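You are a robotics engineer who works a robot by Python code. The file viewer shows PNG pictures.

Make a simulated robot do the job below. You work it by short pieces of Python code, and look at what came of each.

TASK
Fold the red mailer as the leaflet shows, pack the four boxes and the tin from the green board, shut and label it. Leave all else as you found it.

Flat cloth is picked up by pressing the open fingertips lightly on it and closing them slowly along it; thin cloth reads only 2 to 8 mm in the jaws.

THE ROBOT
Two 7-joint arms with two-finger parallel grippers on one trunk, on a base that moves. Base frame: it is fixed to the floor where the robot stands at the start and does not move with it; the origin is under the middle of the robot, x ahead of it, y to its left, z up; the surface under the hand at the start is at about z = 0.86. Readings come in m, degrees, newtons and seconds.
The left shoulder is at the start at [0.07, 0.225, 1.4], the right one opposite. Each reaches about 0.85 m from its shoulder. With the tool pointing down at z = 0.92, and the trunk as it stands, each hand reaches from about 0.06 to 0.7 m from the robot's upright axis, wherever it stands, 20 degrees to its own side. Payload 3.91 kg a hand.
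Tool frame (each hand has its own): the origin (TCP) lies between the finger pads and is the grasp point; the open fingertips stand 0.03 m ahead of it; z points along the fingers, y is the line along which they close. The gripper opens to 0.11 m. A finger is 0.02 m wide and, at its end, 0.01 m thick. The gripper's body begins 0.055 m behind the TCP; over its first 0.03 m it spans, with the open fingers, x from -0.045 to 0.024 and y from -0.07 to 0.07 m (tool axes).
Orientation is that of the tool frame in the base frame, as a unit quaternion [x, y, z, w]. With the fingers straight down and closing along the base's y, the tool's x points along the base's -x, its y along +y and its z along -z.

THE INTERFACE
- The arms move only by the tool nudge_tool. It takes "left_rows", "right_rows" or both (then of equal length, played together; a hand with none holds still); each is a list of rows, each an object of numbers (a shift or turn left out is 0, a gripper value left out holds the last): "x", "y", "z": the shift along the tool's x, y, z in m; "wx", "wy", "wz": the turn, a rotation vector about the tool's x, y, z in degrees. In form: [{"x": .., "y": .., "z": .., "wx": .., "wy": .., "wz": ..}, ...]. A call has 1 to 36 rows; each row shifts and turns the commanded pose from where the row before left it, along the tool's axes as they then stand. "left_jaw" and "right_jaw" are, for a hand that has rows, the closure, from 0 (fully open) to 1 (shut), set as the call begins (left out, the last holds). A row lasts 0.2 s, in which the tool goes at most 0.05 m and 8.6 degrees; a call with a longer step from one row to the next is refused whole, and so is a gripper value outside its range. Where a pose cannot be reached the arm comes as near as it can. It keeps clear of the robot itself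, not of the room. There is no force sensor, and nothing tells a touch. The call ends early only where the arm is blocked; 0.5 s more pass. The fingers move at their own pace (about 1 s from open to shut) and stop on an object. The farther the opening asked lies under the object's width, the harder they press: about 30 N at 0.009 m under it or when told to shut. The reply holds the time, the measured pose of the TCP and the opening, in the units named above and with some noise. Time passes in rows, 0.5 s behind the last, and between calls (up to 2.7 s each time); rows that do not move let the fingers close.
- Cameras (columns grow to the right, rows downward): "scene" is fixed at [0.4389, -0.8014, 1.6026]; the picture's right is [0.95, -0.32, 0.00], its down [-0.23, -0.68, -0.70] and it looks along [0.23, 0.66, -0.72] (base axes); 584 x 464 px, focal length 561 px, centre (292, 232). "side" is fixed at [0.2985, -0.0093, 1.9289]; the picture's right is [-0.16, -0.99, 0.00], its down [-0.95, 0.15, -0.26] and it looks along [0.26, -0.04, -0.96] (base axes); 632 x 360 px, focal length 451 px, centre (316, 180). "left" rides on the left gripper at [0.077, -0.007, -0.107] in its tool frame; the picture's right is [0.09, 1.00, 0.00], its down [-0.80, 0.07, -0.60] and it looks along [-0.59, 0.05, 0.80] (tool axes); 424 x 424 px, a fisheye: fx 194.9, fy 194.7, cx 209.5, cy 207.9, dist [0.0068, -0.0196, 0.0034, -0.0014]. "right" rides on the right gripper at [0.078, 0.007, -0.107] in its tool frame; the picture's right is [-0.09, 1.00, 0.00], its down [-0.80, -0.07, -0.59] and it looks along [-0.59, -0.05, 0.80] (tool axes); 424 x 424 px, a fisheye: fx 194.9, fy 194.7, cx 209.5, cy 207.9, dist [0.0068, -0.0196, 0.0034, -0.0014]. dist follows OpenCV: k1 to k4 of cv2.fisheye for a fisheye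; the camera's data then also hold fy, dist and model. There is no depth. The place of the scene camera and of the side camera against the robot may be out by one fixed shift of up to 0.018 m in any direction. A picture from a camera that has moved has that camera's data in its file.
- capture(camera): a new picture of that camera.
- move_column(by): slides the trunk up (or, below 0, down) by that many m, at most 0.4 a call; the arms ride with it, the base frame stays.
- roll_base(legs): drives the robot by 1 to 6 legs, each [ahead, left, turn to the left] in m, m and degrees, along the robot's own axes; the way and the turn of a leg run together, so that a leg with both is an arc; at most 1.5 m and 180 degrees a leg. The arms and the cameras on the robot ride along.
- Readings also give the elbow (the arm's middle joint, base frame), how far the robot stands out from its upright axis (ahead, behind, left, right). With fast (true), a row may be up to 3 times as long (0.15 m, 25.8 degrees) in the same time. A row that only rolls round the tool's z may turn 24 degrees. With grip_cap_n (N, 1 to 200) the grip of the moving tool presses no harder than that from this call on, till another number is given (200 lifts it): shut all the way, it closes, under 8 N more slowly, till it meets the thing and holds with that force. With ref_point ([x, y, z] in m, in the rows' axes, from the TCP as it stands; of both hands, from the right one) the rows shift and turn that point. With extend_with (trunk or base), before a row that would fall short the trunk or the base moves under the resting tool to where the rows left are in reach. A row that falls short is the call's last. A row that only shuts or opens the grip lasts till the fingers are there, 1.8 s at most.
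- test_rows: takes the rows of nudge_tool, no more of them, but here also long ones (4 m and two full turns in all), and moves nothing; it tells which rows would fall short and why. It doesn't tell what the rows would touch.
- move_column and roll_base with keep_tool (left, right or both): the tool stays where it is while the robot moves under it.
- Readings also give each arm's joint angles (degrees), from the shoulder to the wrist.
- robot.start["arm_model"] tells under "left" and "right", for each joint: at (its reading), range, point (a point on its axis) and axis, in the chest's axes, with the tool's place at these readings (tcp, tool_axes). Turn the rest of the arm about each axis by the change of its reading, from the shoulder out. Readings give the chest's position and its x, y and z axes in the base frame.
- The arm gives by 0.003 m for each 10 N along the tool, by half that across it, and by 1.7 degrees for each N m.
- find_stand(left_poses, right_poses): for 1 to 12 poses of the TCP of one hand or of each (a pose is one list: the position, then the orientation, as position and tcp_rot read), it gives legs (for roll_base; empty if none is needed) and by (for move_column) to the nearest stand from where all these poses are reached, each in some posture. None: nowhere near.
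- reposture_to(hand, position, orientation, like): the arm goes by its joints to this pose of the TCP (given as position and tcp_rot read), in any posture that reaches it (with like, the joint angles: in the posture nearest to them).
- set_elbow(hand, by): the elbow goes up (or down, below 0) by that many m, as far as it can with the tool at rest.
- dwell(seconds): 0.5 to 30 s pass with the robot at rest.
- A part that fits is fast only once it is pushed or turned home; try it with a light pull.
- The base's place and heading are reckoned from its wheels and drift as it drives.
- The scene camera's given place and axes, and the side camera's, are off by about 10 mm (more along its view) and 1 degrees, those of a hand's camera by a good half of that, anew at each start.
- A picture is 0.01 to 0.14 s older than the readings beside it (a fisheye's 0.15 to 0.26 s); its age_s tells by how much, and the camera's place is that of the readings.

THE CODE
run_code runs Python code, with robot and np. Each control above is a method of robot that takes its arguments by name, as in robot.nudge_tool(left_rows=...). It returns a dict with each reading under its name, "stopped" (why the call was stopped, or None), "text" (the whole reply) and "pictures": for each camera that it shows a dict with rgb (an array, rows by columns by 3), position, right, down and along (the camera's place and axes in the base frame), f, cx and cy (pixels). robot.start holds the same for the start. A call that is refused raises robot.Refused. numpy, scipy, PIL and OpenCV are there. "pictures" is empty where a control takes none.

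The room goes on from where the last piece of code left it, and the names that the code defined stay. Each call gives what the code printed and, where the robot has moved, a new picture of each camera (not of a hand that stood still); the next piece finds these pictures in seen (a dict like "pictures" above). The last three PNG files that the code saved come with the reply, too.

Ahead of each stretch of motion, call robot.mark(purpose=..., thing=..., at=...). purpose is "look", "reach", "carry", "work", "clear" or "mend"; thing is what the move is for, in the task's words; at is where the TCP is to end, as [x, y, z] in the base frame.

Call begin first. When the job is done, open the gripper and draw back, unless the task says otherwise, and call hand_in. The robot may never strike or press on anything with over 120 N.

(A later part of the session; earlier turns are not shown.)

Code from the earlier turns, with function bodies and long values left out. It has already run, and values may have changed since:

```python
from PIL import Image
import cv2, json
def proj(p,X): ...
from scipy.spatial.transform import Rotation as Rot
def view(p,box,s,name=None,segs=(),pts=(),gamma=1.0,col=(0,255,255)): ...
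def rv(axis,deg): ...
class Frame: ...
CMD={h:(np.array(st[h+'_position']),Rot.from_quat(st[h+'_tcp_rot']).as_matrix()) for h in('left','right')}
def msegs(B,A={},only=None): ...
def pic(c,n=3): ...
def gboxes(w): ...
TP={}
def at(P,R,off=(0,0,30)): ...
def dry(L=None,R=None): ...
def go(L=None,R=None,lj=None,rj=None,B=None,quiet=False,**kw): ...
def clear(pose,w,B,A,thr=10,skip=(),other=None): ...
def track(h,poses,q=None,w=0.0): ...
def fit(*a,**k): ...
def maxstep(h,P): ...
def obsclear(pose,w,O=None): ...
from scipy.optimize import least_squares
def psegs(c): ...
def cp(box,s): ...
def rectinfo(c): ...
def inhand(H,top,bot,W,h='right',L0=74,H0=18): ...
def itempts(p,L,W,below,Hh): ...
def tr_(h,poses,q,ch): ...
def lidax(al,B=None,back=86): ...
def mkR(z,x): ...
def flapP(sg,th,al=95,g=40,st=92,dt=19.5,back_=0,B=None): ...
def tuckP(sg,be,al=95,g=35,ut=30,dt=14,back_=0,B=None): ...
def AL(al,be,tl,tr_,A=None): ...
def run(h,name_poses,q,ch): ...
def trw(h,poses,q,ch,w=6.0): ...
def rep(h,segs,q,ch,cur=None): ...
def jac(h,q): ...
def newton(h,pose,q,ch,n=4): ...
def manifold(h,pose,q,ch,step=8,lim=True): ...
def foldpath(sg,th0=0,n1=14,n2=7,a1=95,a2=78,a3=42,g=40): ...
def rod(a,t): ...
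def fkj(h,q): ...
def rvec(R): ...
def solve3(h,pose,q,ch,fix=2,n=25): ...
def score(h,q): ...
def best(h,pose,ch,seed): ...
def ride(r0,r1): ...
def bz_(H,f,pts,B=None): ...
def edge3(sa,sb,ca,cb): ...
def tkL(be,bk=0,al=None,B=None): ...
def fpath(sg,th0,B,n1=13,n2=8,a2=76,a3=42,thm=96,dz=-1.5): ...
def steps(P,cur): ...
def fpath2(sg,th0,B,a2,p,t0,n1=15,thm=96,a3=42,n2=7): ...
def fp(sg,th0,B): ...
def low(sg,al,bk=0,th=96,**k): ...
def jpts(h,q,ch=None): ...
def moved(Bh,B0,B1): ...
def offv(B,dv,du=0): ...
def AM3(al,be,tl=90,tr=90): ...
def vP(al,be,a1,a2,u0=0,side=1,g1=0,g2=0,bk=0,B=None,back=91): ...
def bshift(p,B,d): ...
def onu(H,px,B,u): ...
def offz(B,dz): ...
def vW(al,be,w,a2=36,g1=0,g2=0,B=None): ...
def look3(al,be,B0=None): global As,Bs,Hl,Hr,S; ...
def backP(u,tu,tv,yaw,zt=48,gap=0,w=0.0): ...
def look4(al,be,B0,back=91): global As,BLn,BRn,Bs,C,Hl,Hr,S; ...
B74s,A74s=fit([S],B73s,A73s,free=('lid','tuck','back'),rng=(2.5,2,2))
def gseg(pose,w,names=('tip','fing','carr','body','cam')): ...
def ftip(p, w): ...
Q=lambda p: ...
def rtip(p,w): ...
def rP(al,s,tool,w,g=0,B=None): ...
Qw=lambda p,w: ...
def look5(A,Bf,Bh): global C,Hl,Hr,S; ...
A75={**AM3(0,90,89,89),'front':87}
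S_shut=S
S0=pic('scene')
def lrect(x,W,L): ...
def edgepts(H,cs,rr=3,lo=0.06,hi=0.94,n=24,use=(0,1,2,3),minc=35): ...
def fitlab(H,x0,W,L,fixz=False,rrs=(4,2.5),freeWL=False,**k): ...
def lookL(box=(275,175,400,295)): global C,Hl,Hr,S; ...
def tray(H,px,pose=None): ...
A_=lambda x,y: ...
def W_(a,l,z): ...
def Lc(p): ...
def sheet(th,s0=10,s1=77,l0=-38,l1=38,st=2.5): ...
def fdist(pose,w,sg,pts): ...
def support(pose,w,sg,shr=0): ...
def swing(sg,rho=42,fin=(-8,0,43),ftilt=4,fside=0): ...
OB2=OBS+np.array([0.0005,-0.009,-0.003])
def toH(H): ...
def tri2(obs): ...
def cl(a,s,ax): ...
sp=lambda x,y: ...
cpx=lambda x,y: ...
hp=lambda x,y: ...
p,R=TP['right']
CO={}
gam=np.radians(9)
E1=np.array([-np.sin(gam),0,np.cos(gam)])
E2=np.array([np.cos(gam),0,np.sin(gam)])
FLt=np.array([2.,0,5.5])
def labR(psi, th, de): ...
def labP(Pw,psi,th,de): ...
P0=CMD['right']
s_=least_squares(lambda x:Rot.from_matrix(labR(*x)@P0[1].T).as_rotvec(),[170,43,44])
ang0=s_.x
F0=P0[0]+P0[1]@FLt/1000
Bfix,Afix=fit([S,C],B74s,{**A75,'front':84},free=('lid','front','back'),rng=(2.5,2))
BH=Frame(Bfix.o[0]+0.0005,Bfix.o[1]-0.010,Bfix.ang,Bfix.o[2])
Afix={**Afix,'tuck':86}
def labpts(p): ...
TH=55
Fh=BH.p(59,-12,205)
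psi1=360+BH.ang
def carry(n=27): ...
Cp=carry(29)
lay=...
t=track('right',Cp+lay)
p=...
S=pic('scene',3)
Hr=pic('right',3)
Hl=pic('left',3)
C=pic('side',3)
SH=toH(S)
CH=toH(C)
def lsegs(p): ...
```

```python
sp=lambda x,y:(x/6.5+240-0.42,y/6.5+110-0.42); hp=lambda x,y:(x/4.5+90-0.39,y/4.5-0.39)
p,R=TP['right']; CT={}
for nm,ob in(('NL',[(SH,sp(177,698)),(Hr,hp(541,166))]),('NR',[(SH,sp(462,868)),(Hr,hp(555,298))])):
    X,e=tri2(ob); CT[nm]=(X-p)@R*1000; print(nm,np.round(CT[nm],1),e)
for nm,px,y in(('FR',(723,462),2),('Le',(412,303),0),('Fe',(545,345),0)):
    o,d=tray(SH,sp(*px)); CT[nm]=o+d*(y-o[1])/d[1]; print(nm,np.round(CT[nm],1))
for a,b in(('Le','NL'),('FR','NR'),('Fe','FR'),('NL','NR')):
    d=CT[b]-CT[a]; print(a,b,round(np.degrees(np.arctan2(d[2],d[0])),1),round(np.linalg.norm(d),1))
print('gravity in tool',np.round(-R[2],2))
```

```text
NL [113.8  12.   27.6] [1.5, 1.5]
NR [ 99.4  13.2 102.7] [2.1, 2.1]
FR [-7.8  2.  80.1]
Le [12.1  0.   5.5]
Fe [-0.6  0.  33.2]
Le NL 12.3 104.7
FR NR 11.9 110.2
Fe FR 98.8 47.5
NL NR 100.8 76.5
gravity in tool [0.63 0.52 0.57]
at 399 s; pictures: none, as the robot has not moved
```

```python
gam=np.radians(11); E1=np.array([-np.sin(gam),0,np.cos(gam)]); E2=np.array([np.cos(gam),0,np.sin(gam)]); FLt=np.array([4.,0,3.8])
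Bfix,Afix=fit([S,C],B74s,{**A75,'front':84,'back':91,'lid':89,'tuck':86},rng=(2.5,2))
BH=Frame(Bfix.o[0]+0.0005,Bfix.o[1]-0.010,Bfix.ang,Bfix.o[2])
P0=CMD['right']; ang0=least_squares(lambda x:Rot.from_matrix(labR(*x)@P0[1].T).as_rotvec(),[190,45,44]).x; F0=P0[0]+P0[1]@FLt/1000; print(ang0,F0)
TH=30; Fh=BH.p(59,-40,175); psi1=360+BH.ang
sm=lambda x:np.clip(x,0,1)**2*(3-2*np.clip(x,0,1))
Cp=[]
n=24
for t in np.linspace(0,1,n+1)[1:]:
    k=np.interp(t,[0,1/n,1-2/n,1-1/n,1],[0,0.025,0.945,0.985,1]); m=sm(t*0.9+0.1*t*t)
    Pw=F0+(Fh-F0)*m; Pw[2]=F0[2]+(Fh[2]-F0[2])*sm((t-0.5)/0.5)
    Cp.append(labP(Pw,ang0[0]+(psi1-ang0[0])*k,ang0[1]+(TH-ang0[1])*sm((t-0.3)/0.7),ang0[2]*(1-sm(t))))
print(maxstep('right',Cp))
lay=[labP(BH.p(59,v,z),psi1,th,de) for v,z,th,de in((-42,146,30,0),(-48,125,22,2),(-53,105,15,6),(-55,92,10,12))]
t=track('right',Cp+lay); bad=False
for i,(p,(q,e,er)) in enumerate(zip(Cp+lay,t)):
    c=clear(p,0,BH,Afix,thr=15,other=(TP['left'],0.11)); bad|=bool(c) and i<len(Cp)
    if i%3==0 or i>=len(Cp)-1: print(i,np.round(p[0],3),np.round(q).astype(int).tolist(),round(e,1),round(er,1),'low',round(labpts(p)[:,2].min(),3),obsclear(p,0,OB2),c)
d=dry(R=Cp+lay); print(d)
def lookP():
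    global S,Hr,Hl,C
    S=pic('scene',4);Hr=pic('right',4);Hl=pic('left',4);C=pic('side',4); dd=Bfix.o-BH.o
    ls_=lsegs(TP['right']); bs=msegs(BH,Afix,only=('lid','rR','rL')); tg=[BH.p(21+a*38,b*56.5,70.7) for a,b in((1,1),(1,-1),(-1,-1),(-1,1))]; tg=[(tg[i],tg[(i+1)%4]) for i in range(4)]
    sh=lambda L:[(a+dd,b+dd) for a,b in L]
    Image.fromarray(np.hstack([view(S,(115,70,245,205),7,None,sh(ls_+bs+tg),gamma=0.7),view(S,(115,70,245,205),7,None,gamma=0.7)])).save('b.png')
    Image.fromarray(np.hstack([view(Hr,(60,0,400,300),2.7,None,ls_+bs+tg,gamma=0.7),view(Hl,(10,0,200,150),5.4,None,ls_+bs+tg,gamma=0.7)[::-1,::-1]])).save('a.png')
    Image.fromarray(np.hstack([view(C,(165,165,305,280),6.5,None,sh(ls_+bs+tg),gamma=0.7),view(C,(165,165,305,280),6.5,None,gamma=0.7)])).save('c.png')
if d.startswith('every') and not bad and maxstep('right',Cp)[1]<8.5:
    robot.mark(purpose='carry',thing='label',at=[float(x) for x in lay[-1][0]])
    r=go(R=Cp,B=BH); lookP()
```

```text
fit [ 5.1143e+02  1.5217e+02 -4.1000e-01] {} n [406, 399] med 1.35
[200.42029232  46.77936078  40.66147659] [ 0.6561664  -0.20928074  1.08472062]
(np.float64(0.022), np.float64(6.6))
0 [ 0.656 -0.205  1.089] [97, 20, -124, 84, -77, -43, 162] 0.0 0.0 low 0.969 (119, 'tip') {}
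3 [ 0.644 -0.188  1.089] [104, 27, -134, 99, -55, -49, 144] 0.0 0.0 low 0.971 (123, 'tip') {}
6 [ 0.621 -0.154  1.089] [111, 28, -146, 110, -27, -55, 122] 0.0 0.0 low 0.975 (134, 'tip') {}
9 [ 0.591 -0.107  1.089] [103, 40, -146, 116, 16, -57, 68] 0.0 0.0 low 0.981 (163, 'cam') {}
12 [ 0.556 -0.054  1.088] [93, 40, -146, 117, 42, -48, 35] 0.0 0.0 low 0.991 (167, 'cam') {}
15 [ 0.521 -0.     1.075] [86, 36, -146, 114, 53, -34, 18] 0.0 0.0 low 0.992 (168, 'cam') {}
18 [0.491 0.045 1.057] [81, 32, -146, 107, 55, -16, 12] 0.0 0.0 low 0.987 (169, 'cam') {}
21 [0.471 0.074 1.042] [79, 28, -146, 96, 53, 5, 14] 0.0 0.0 low 0.981 (161, 'cam') {}
23 [0.467 0.081 1.038] [78, 26, -146, 91, 53, 14, 16] 0.0 0.0 low 0.98 (160, 'wrist2') {}
24 [0.465 0.081 1.009] [73, 24, -146, 85, 54, 16, 16] 0.0 0.0 low 0.951 (148, 'wrist2') {}
25 [0.459 0.081 0.988] [70, 22, -146, 82, 56, 16, 8] 0.0 0.0 low 0.941 (145, 'wrist2') {'body/front': 8.5, 'body/lid': 12.7, 'body/eFR': 7.4, 'body/dR': 13.5, 'body/oR': 3.1, 'body/rR': 3.2, 'body/iR': 9.1}
26 [0.454 0.081 0.968] [69, 22, -146, 80, 53, 15, 0] 0.0 0.0 low 0.929 (143, 'wrist2') {'body/front': 5.6, 'body/lid': 13.3, 'body/eFR': 5.7, 'body/dR': 14.2, 'body/oR': 2.8, 'body/rR': 3.5, 'body/iR': 9.8}
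27 [0.452 0.081 0.954] [70, 22, -146, 82, 48, 13, -7] 0.0 0.0 low 0.918 (141, 'wrist2') {'body/front': 7.2, 'tip/lid': 7.9, 'fing/lid': 8.1, 'body/lid': 14.5, 'tip/tuck': 13.7, 'fing/tuck': 11.5, 'body/eFR': 7.4, 'body/oR': 4.3, 'body/rR': 4.9, 'body/iR': 11.1}
every row is in reach
left pos [0.4935 0.3709 1.0922] ('box', [-228.6, -20.1, 231.2]) err [-2.7 -2.7 -0.6] rot [-0.  -0.1  0. ] w 0.1099 q [6.6, 104.7, -40.9, 126.4, -8.6, -11.2, 95.8]
right pos [0.4672 0.0816 1.038 ] ('box', [60.9, -44.3, 177.0]) err [-1.1 -0.3 -0.3] rot [-0.1 -0.2  0.2] w 0.0005 q [67.9, 36.9, -125.4, 95.0, 32.2, 22.1, 3.8]
t 404.3 chest [0.039, 0.0383, 1.3864] base [0.0359, 0.0394, -0.7]
at 404 s; pictures: scene, right, side, b.png, a.png, c.png
```

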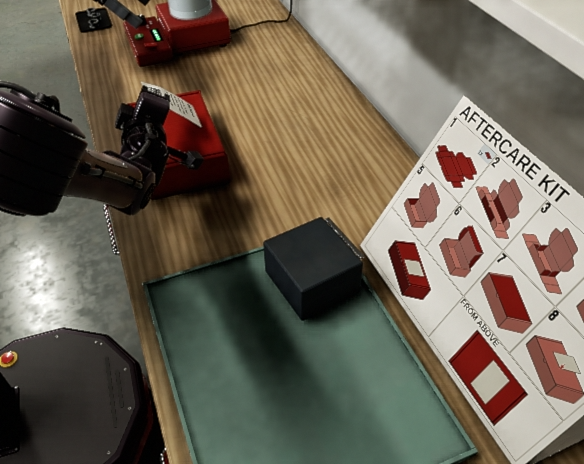

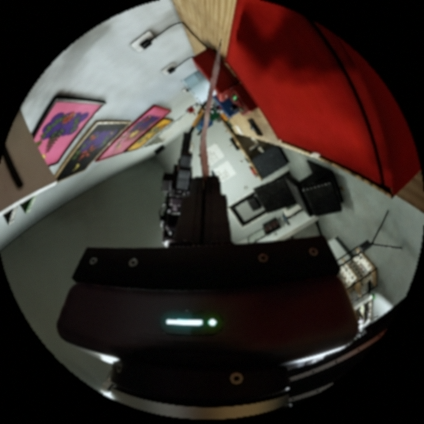

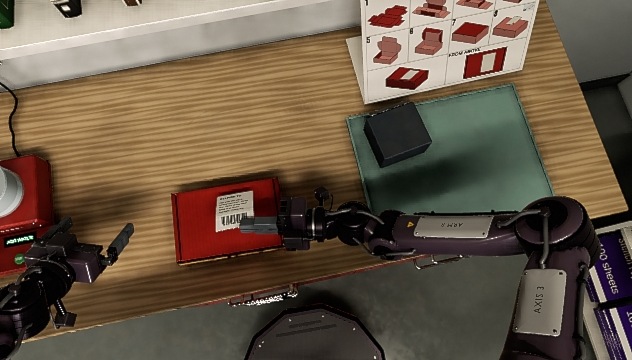

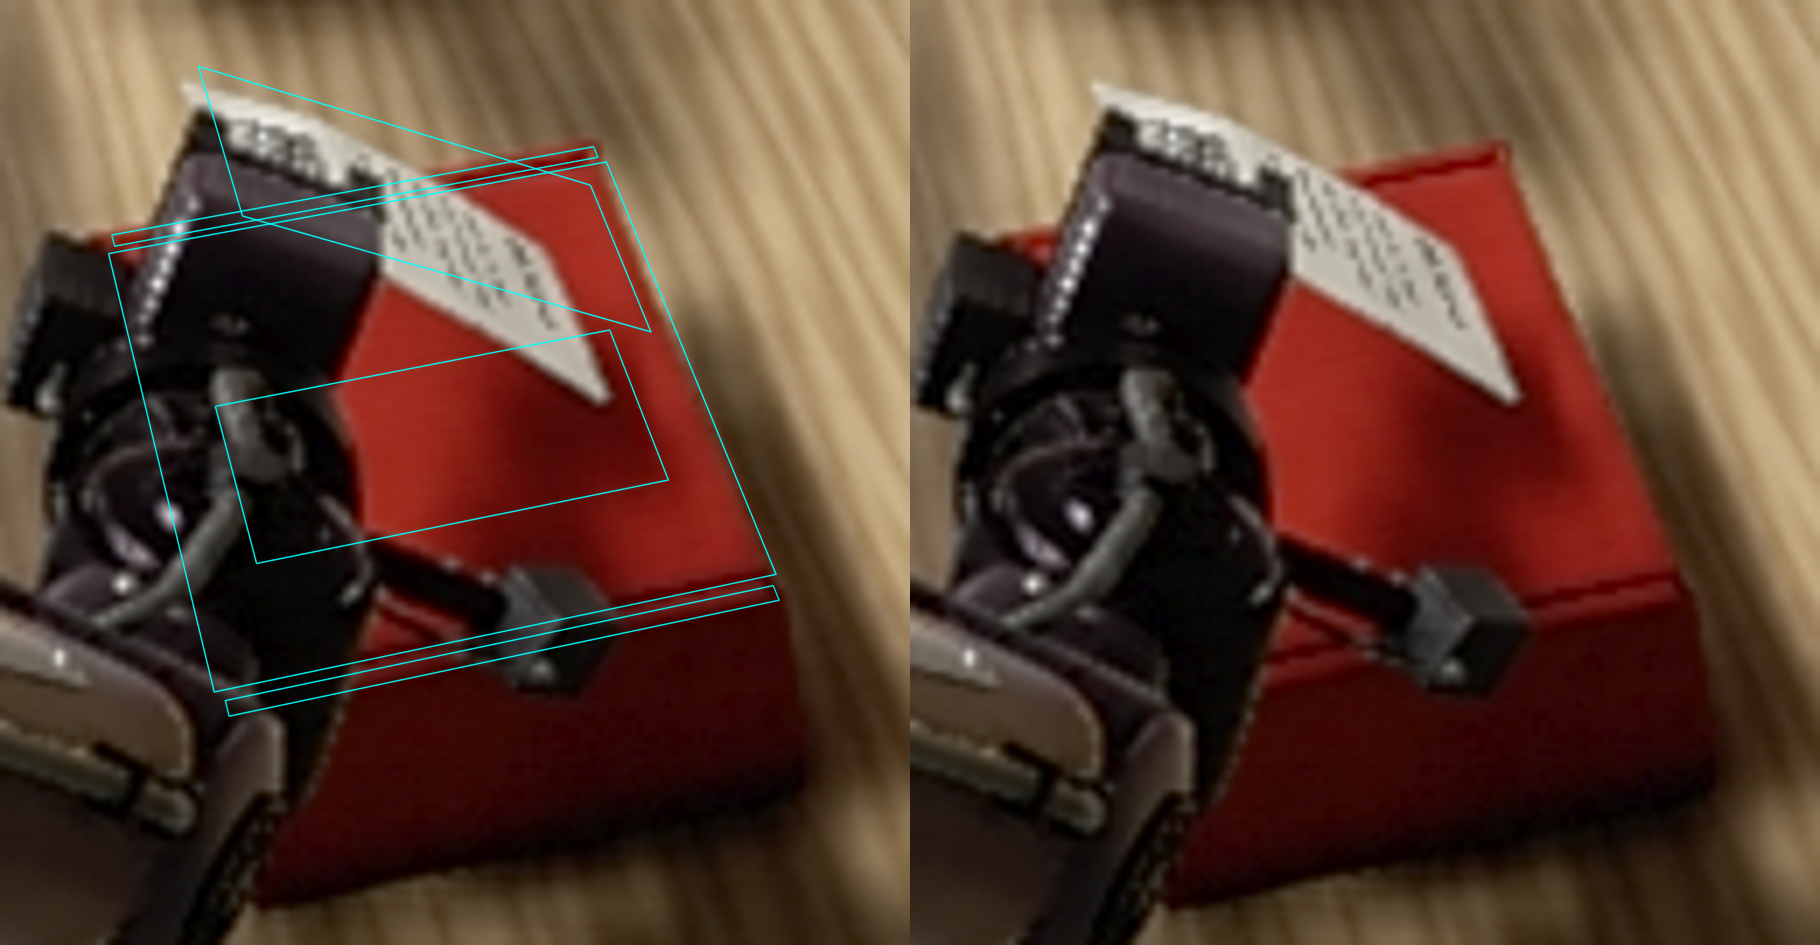

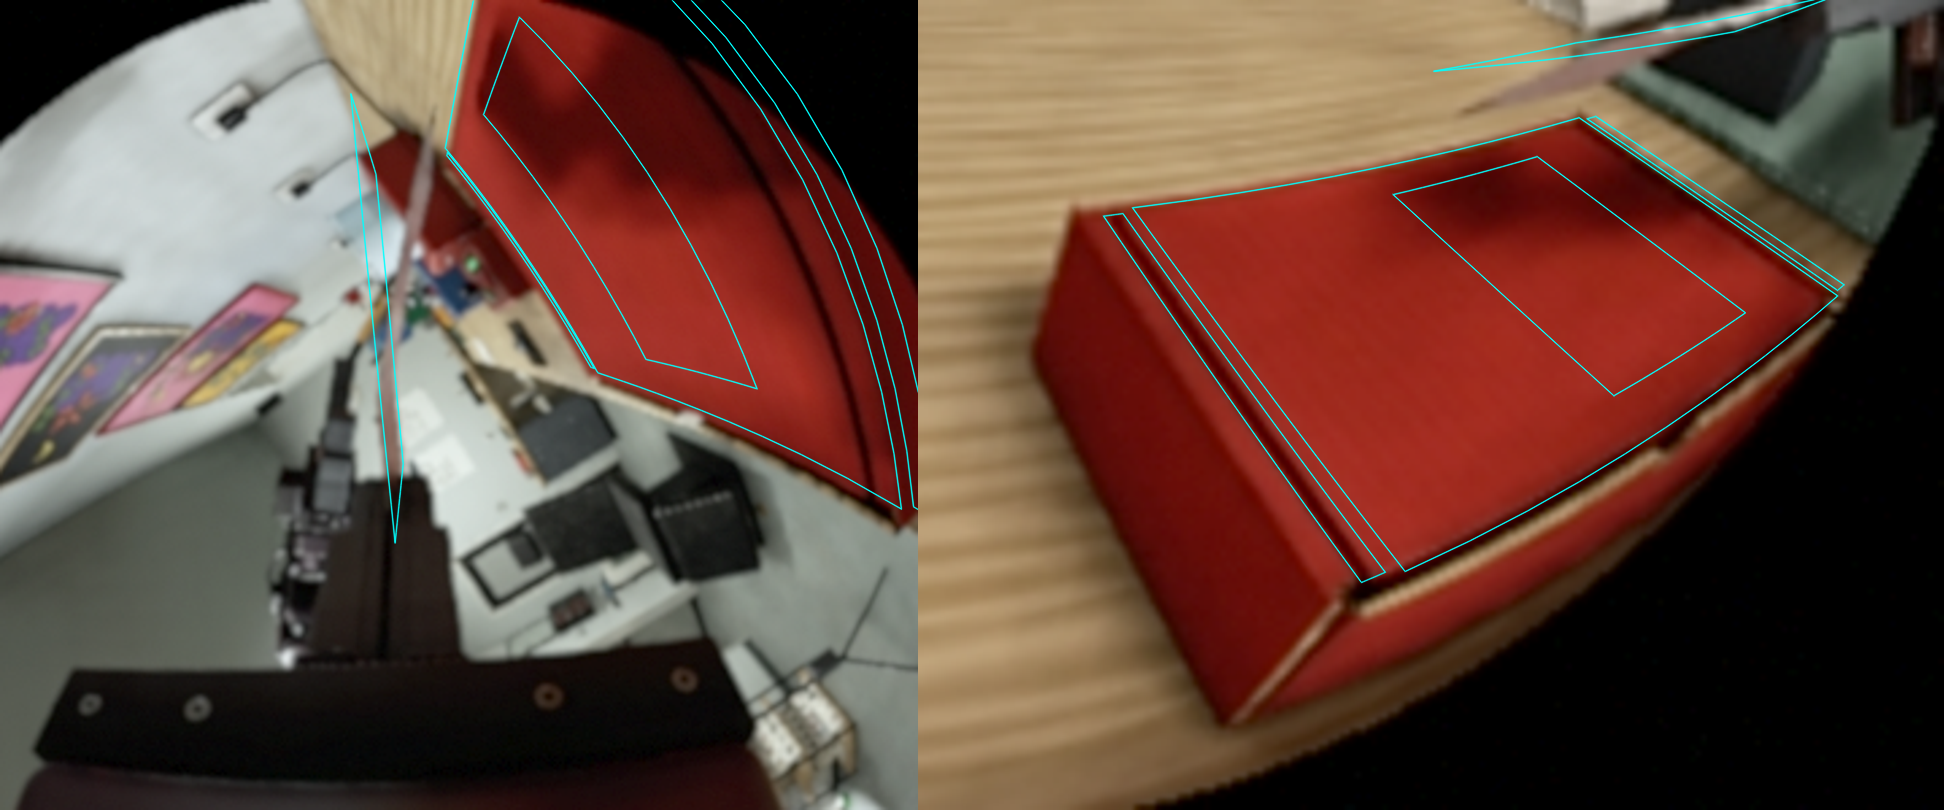

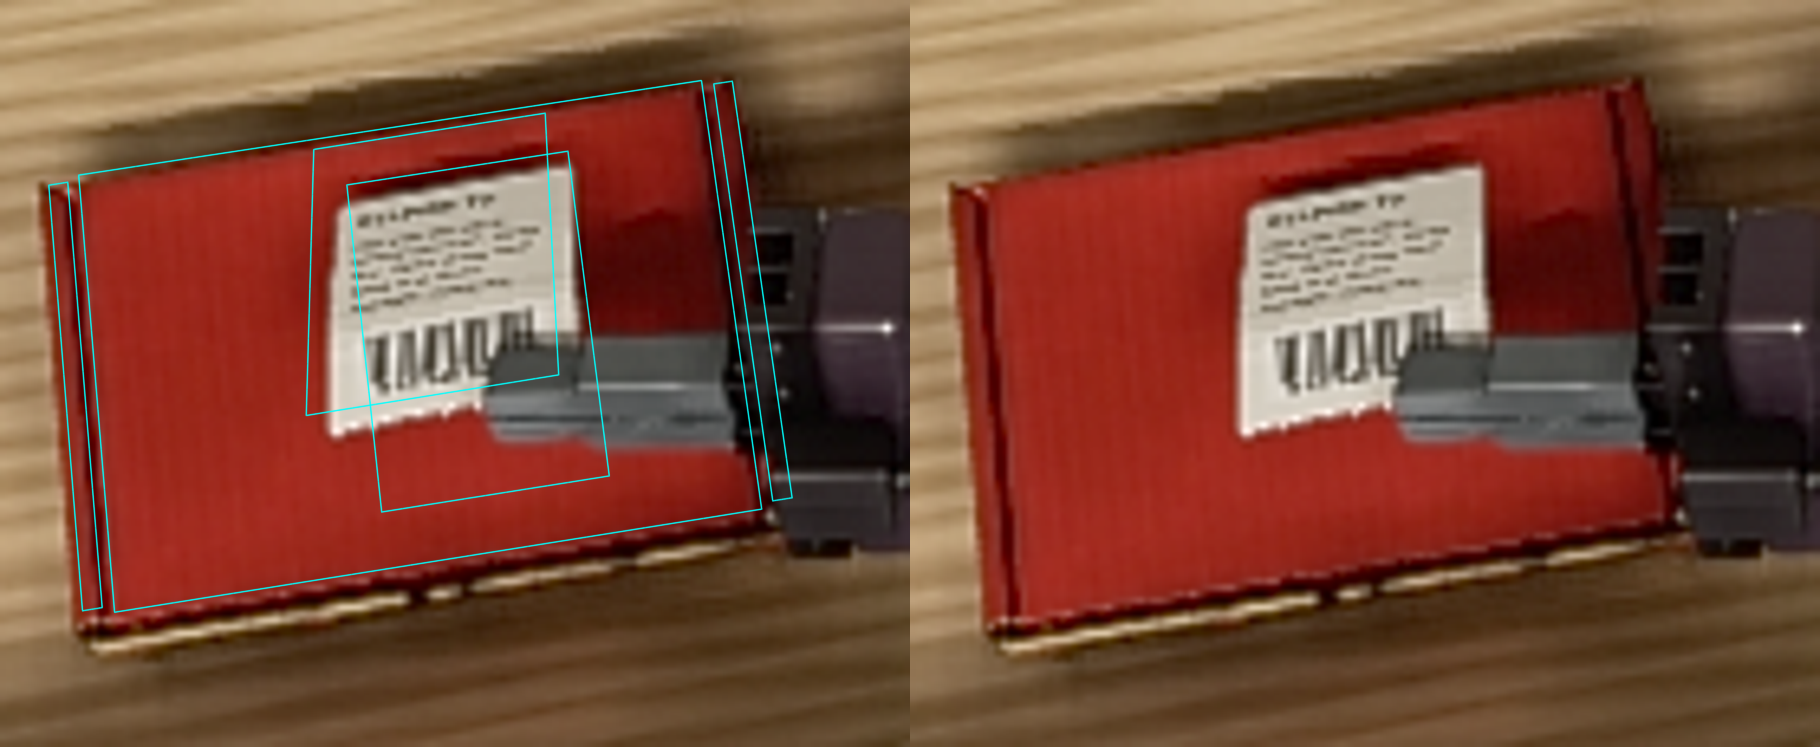

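```python
lookP()
print(TP)
```

```text
{'left': (array([0.49347178, 0.3709368 , 1.09219506]), array([[-0.69411771,  0.28483101,  0.66111414],
       [ 0.16636059,  0.95700035, -0.23764361],
       [-0.70037473, -0.0549693 , -0.71165554]])), 'right': (array([0.46720624, 0.08160627, 1.03798634]), array([[ 0.84877172, -0.50111847,  0.16872119],
       [-0.19589216, -0.00162768,  0.98062409],
       [-0.49113423, -0.86537716, -0.09954671]]))}
at 404 s; pictures: b.png, a.png, c.png
```

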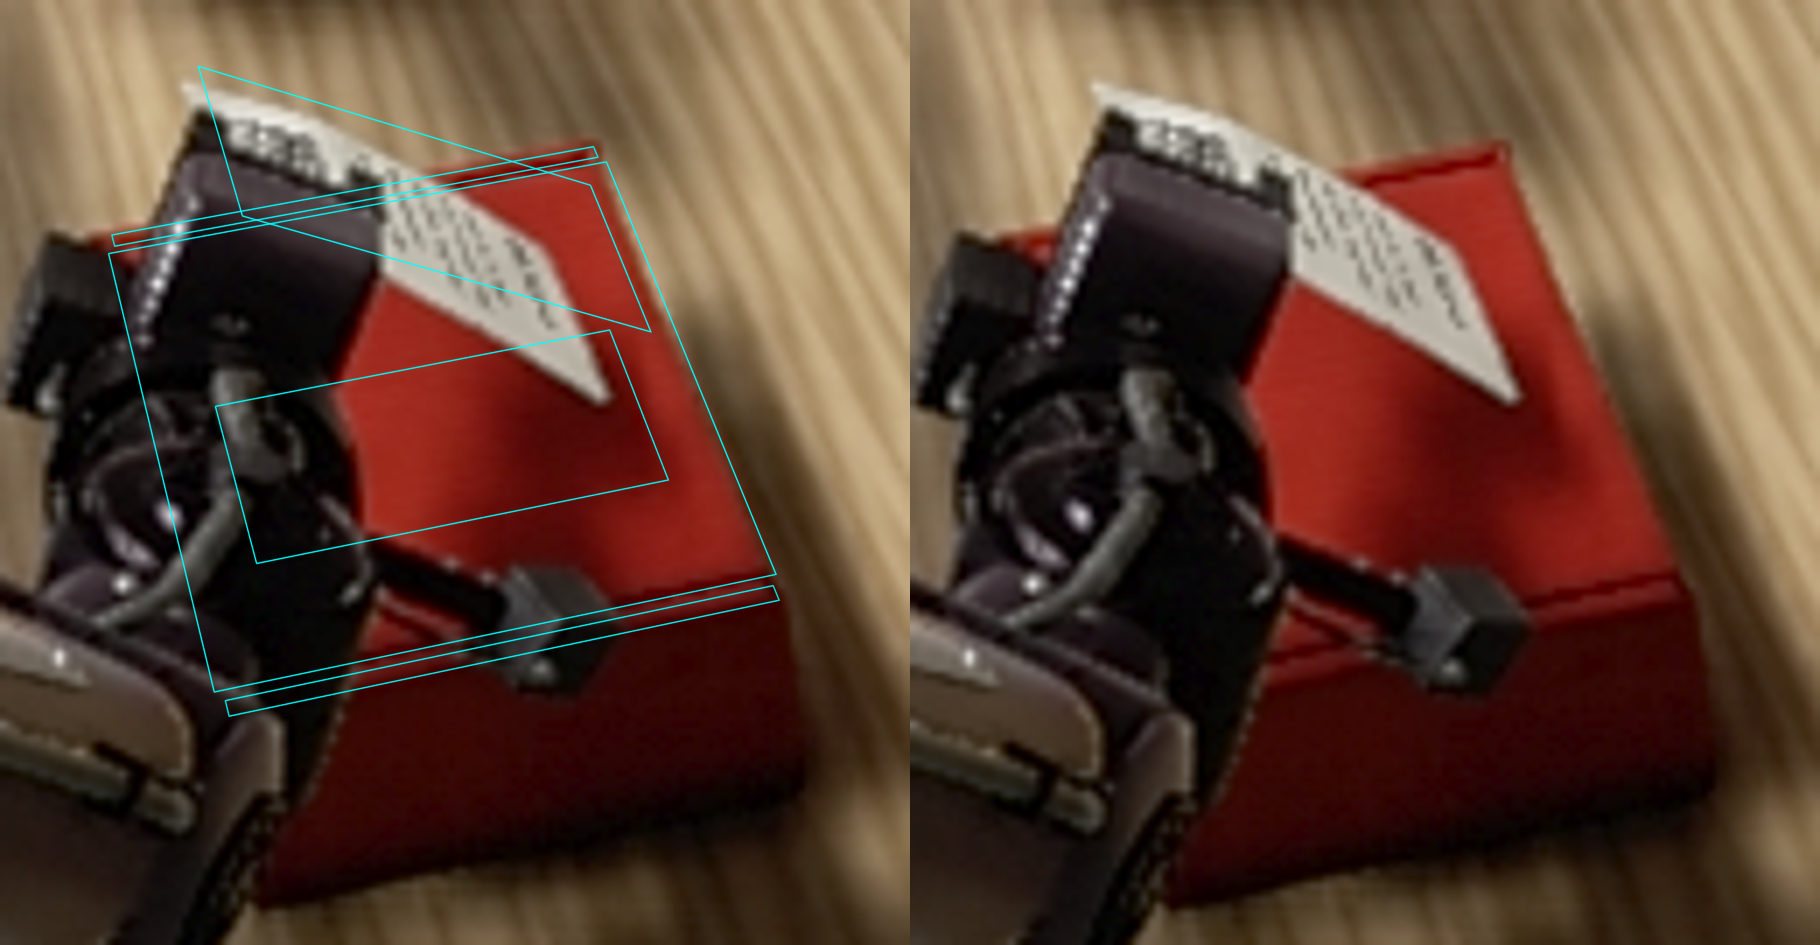

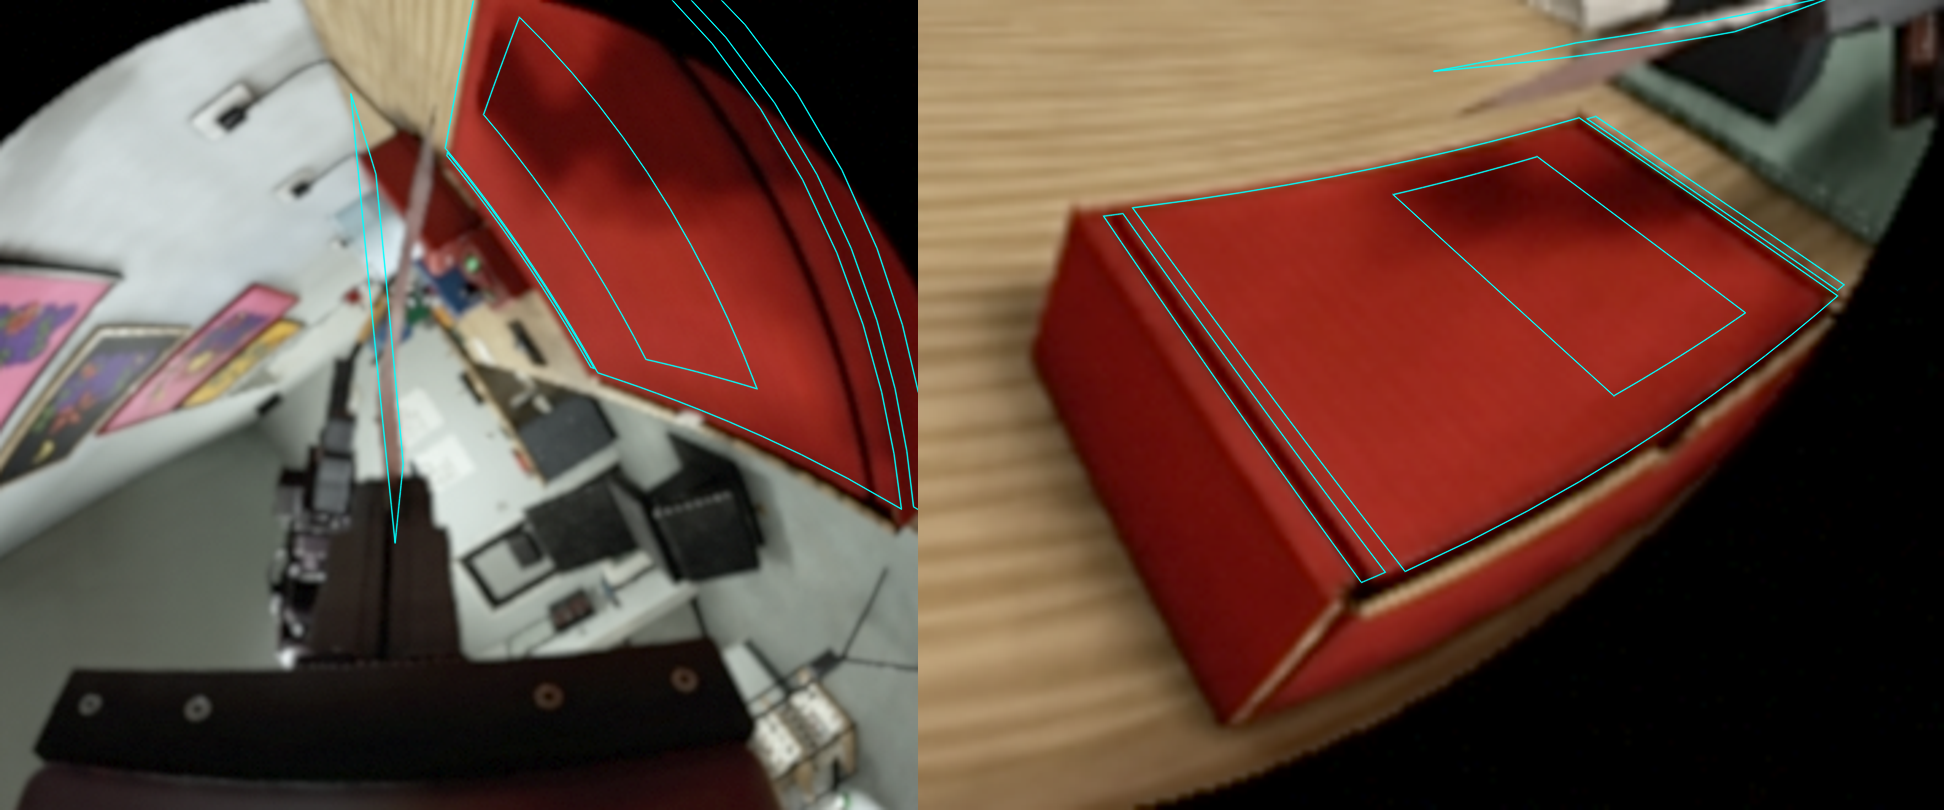

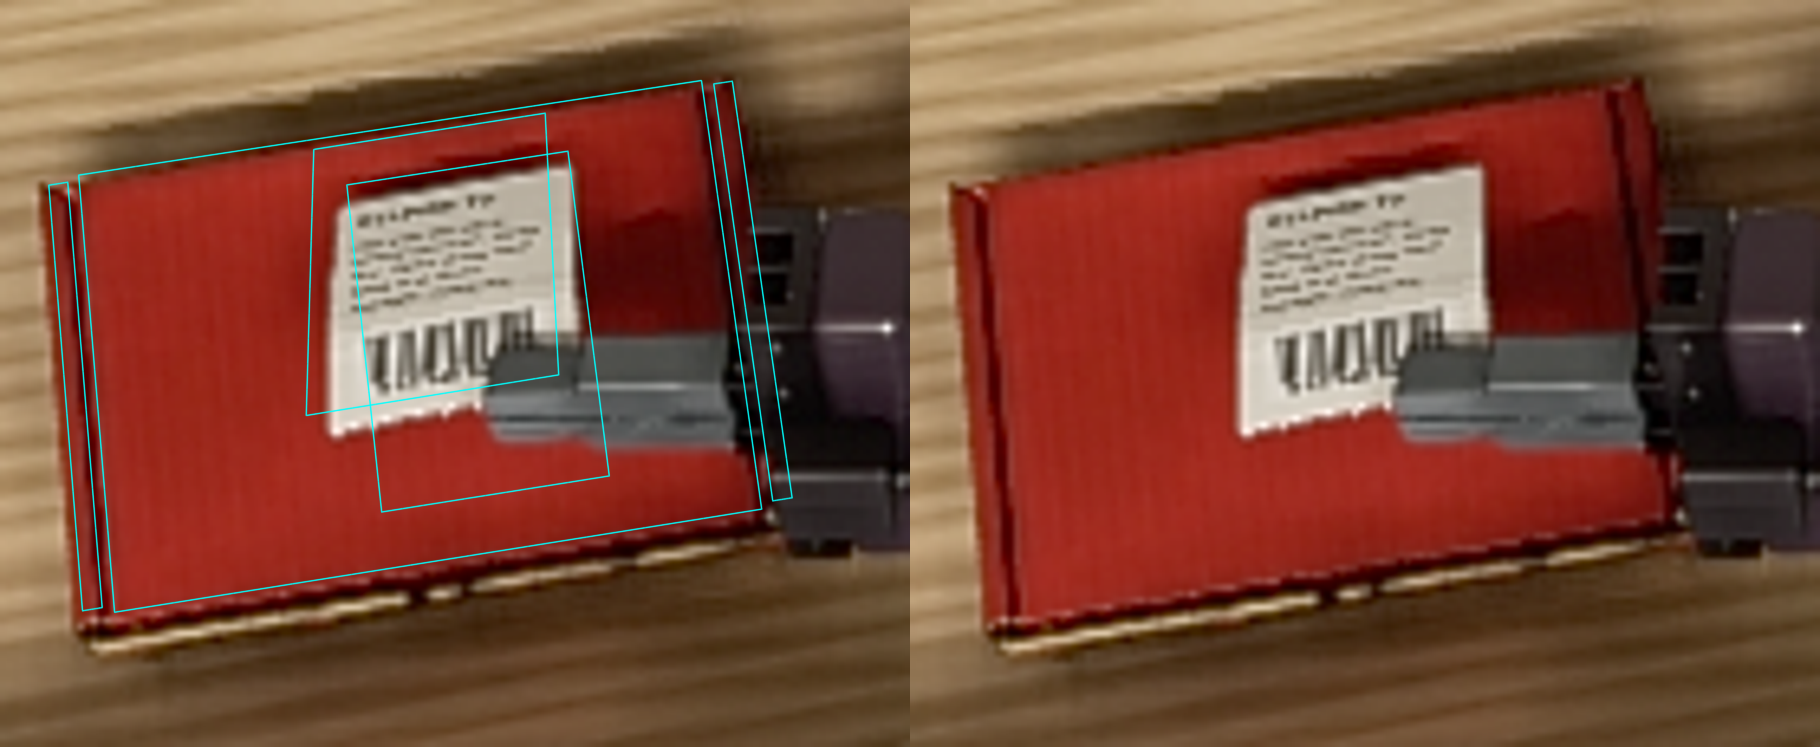

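```python
import os
print(os.getcwd(), sorted(os.listdir('.'))[:80])
C8=pic('side',8); S8=pic('scene',8)
Image.fromarray(C8['rgb']).resize((1264,720),Image.BICUBIC).save('a.png')
Image.fromarray(S8['rgb']).resize((1168,928),Image.BICUBIC).save('b.png')
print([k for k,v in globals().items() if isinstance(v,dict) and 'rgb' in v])
```

```text
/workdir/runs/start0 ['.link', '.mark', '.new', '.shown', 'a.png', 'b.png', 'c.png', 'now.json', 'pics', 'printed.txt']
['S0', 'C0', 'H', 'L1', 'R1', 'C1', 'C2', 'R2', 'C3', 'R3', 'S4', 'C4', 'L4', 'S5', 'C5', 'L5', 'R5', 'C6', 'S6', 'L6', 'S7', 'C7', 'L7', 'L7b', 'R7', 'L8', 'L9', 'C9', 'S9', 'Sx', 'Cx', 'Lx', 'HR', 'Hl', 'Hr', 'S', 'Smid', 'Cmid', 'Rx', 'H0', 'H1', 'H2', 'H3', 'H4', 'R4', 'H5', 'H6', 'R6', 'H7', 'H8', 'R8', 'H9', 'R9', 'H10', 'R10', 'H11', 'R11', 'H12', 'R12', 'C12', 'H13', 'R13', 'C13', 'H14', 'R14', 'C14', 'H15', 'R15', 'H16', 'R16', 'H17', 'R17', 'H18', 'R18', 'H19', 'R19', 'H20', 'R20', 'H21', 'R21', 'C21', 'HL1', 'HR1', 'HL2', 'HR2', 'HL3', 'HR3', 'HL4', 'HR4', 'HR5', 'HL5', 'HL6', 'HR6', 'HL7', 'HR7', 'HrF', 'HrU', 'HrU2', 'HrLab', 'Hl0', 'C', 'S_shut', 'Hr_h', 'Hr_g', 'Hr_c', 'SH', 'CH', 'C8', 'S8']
at 404 s; pictures: a.png, b.png
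```

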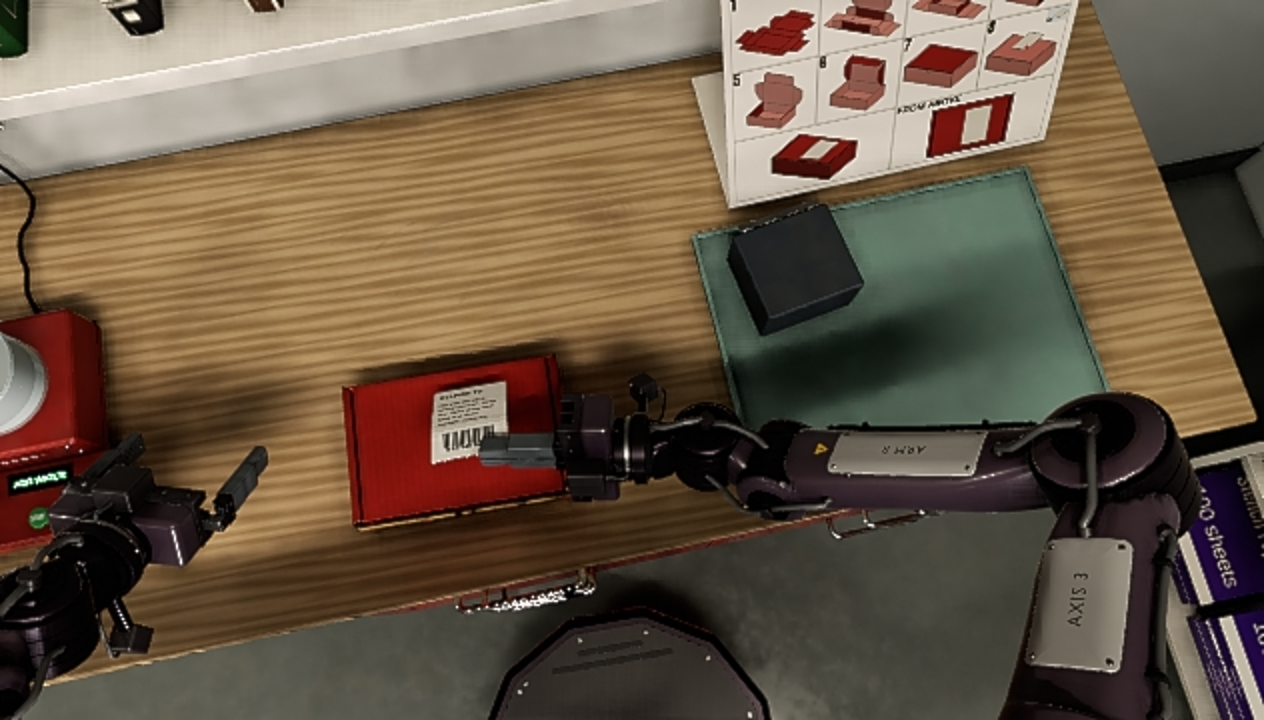

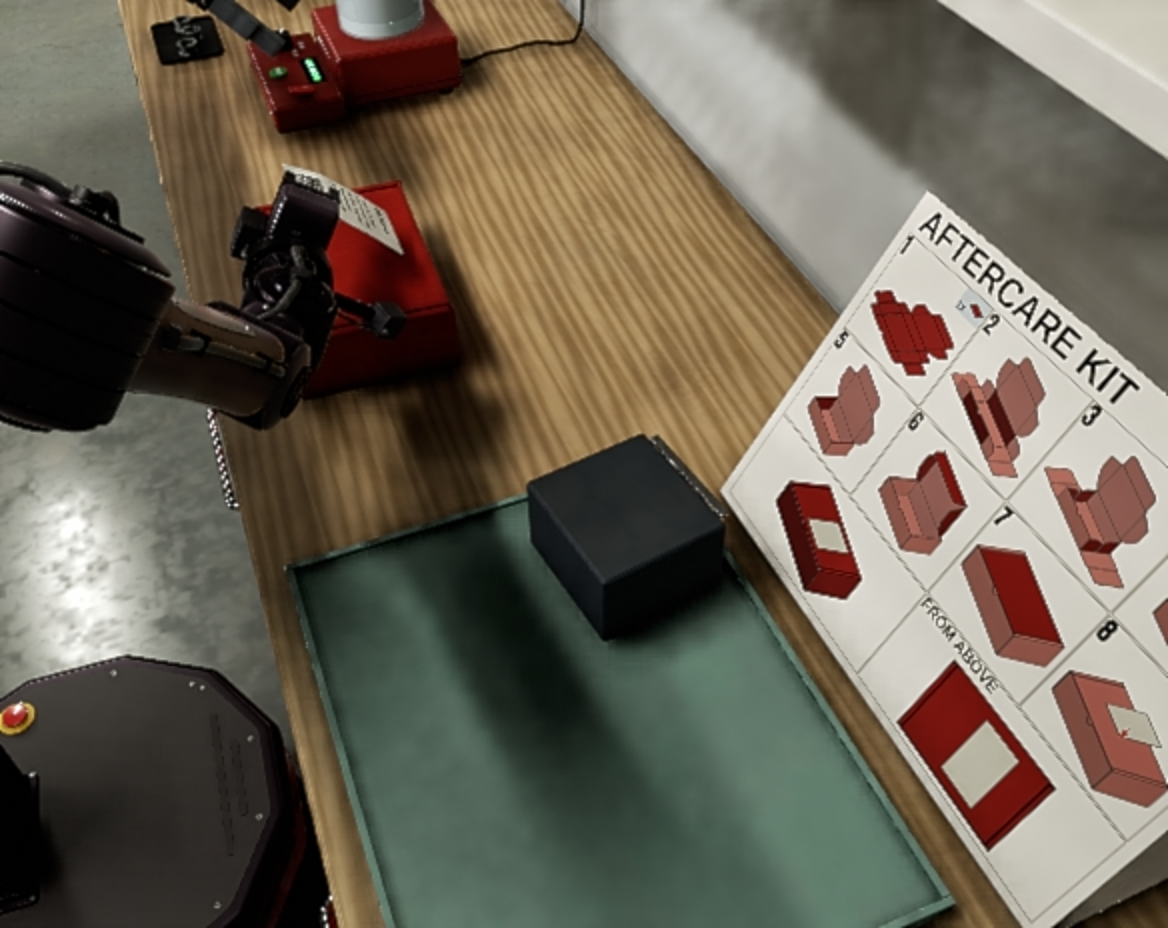

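```python
Hr=pic('right',8); Hl=pic('left',8); C=C8; S=S8
# orthographic rectification at lid height, in BH frame
def ortho(H,B,z=70.5,ur=(-135,135),vr=(-100,100),s=3.5,gamma=0.7,grid=True):
    uu,vv=np.meshgrid(np.arange(ur[0],ur[1],1/s),np.arange(vr[1],vr[0],-1/s))
    P=B.o+(np.stack([uu,vv,np.full_like(uu,z)],-1).reshape(-1,3)@B.M.T)/1000
    uv=proj(H,P).reshape(uu.shape+(2,)).astype(np.float32)
    im=cv2.remap((255*(H['rgb']/255.)**gamma).astype(np.uint8),uv[...,0],uv[...,1],cv2.INTER_CUBIC)
    T=lambda u,v:(int(round((u-ur[0])*s)),int(round((vr[1]-v)*s)))
    if grid:
        for u in(-119.5,-109.3,109.3,119.5): cv2.line(im,T(u,-95),T(u,95),(0,255,255),1)
        for v in(-75,75): cv2.line(im,T(-130,v),T(130,v),(0,255,255),1)
        cv2.rectangle(im,T(21-38,56.5),T(21+38,-56.5),(0,255,0),1)
    return im
Image.fromarray(np.vstack([np.hstack([ortho(Hr,BH),ortho(Hl,BH)]),np.hstack([ortho(C,BH),ortho(S,BH)])])).save('a.png')
```

```text
at 404 s; pictures: a.png
```

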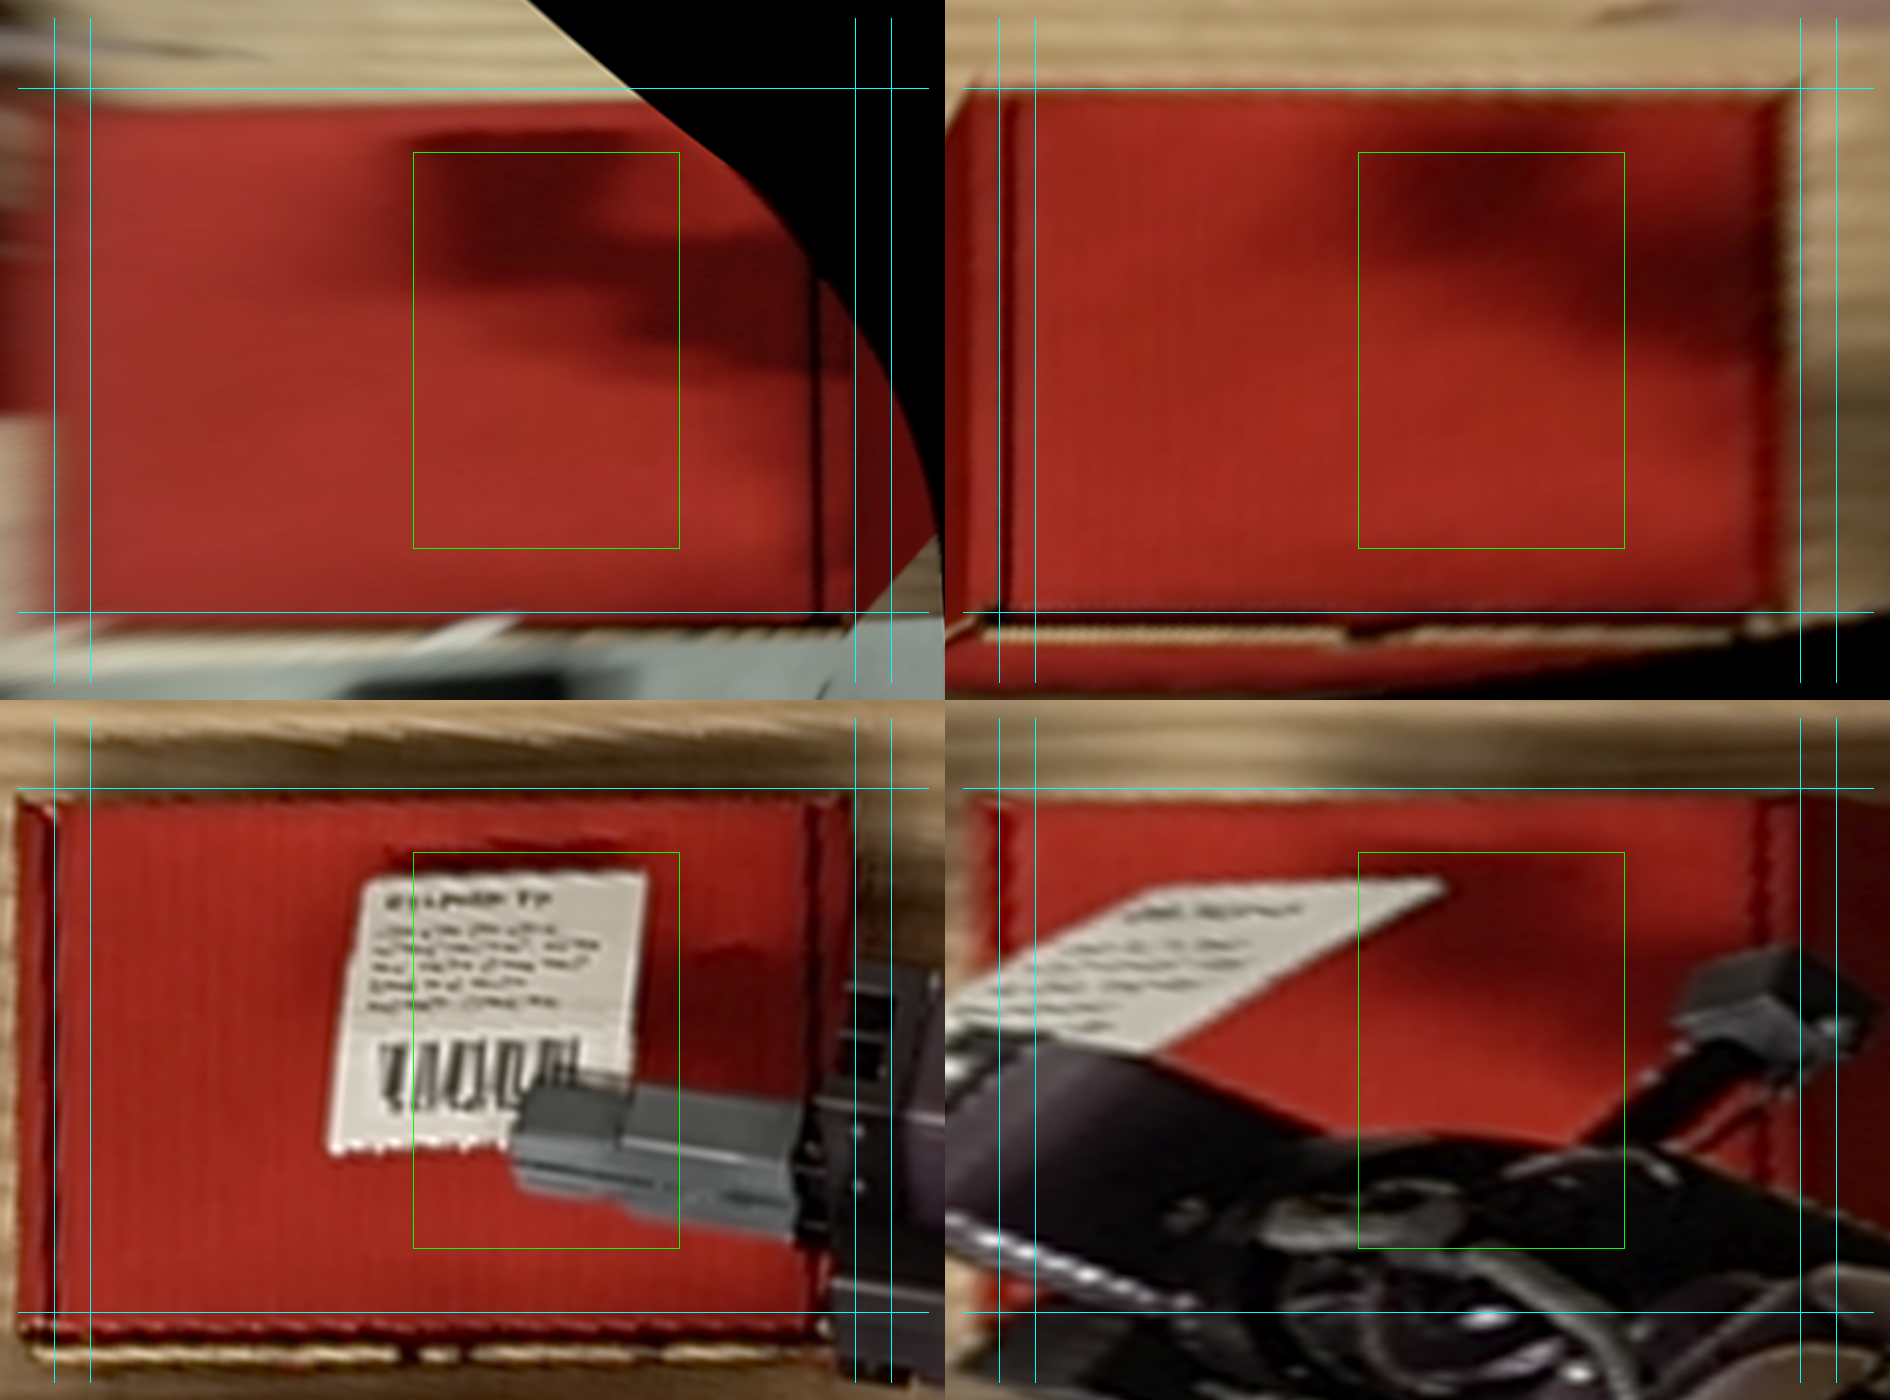

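```python
def fsegs(p,w=0.0004):
    out=[]
    for n,X,Y,Z in gboxes(w):
        if n not in('tip','fing','body'): continue
        c={(i,j,k):p[0]+p[1]@np.array([X[i],Y[j],Z[k]])/1000 for i in(0,1) for j in(0,1) for k in(0,1)}
        for a in c:
            for d in range(3):
                if a[d]==0:
                    b=list(a); b[d]=1; out.append((c[a],c[tuple(b)]))
    return out
sg=fsegs(TP['right'])+lsegs(TP['right'])
Image.fromarray(np.hstack([view(C,(205,180,315,260),8,None,sg,gamma=0.7),view(C,(205,180,315,260),8,None,gamma=0.7)])).save('a.png')
Image.fromarray(np.hstack([view(S,(115,70,225,150),8,None,sg,gamma=0.7),view(S,(115,70,225,150),8,None,gamma=0.7)])).save('b.png')
```

```text
at 404 s; pictures: a.png, b.png
```

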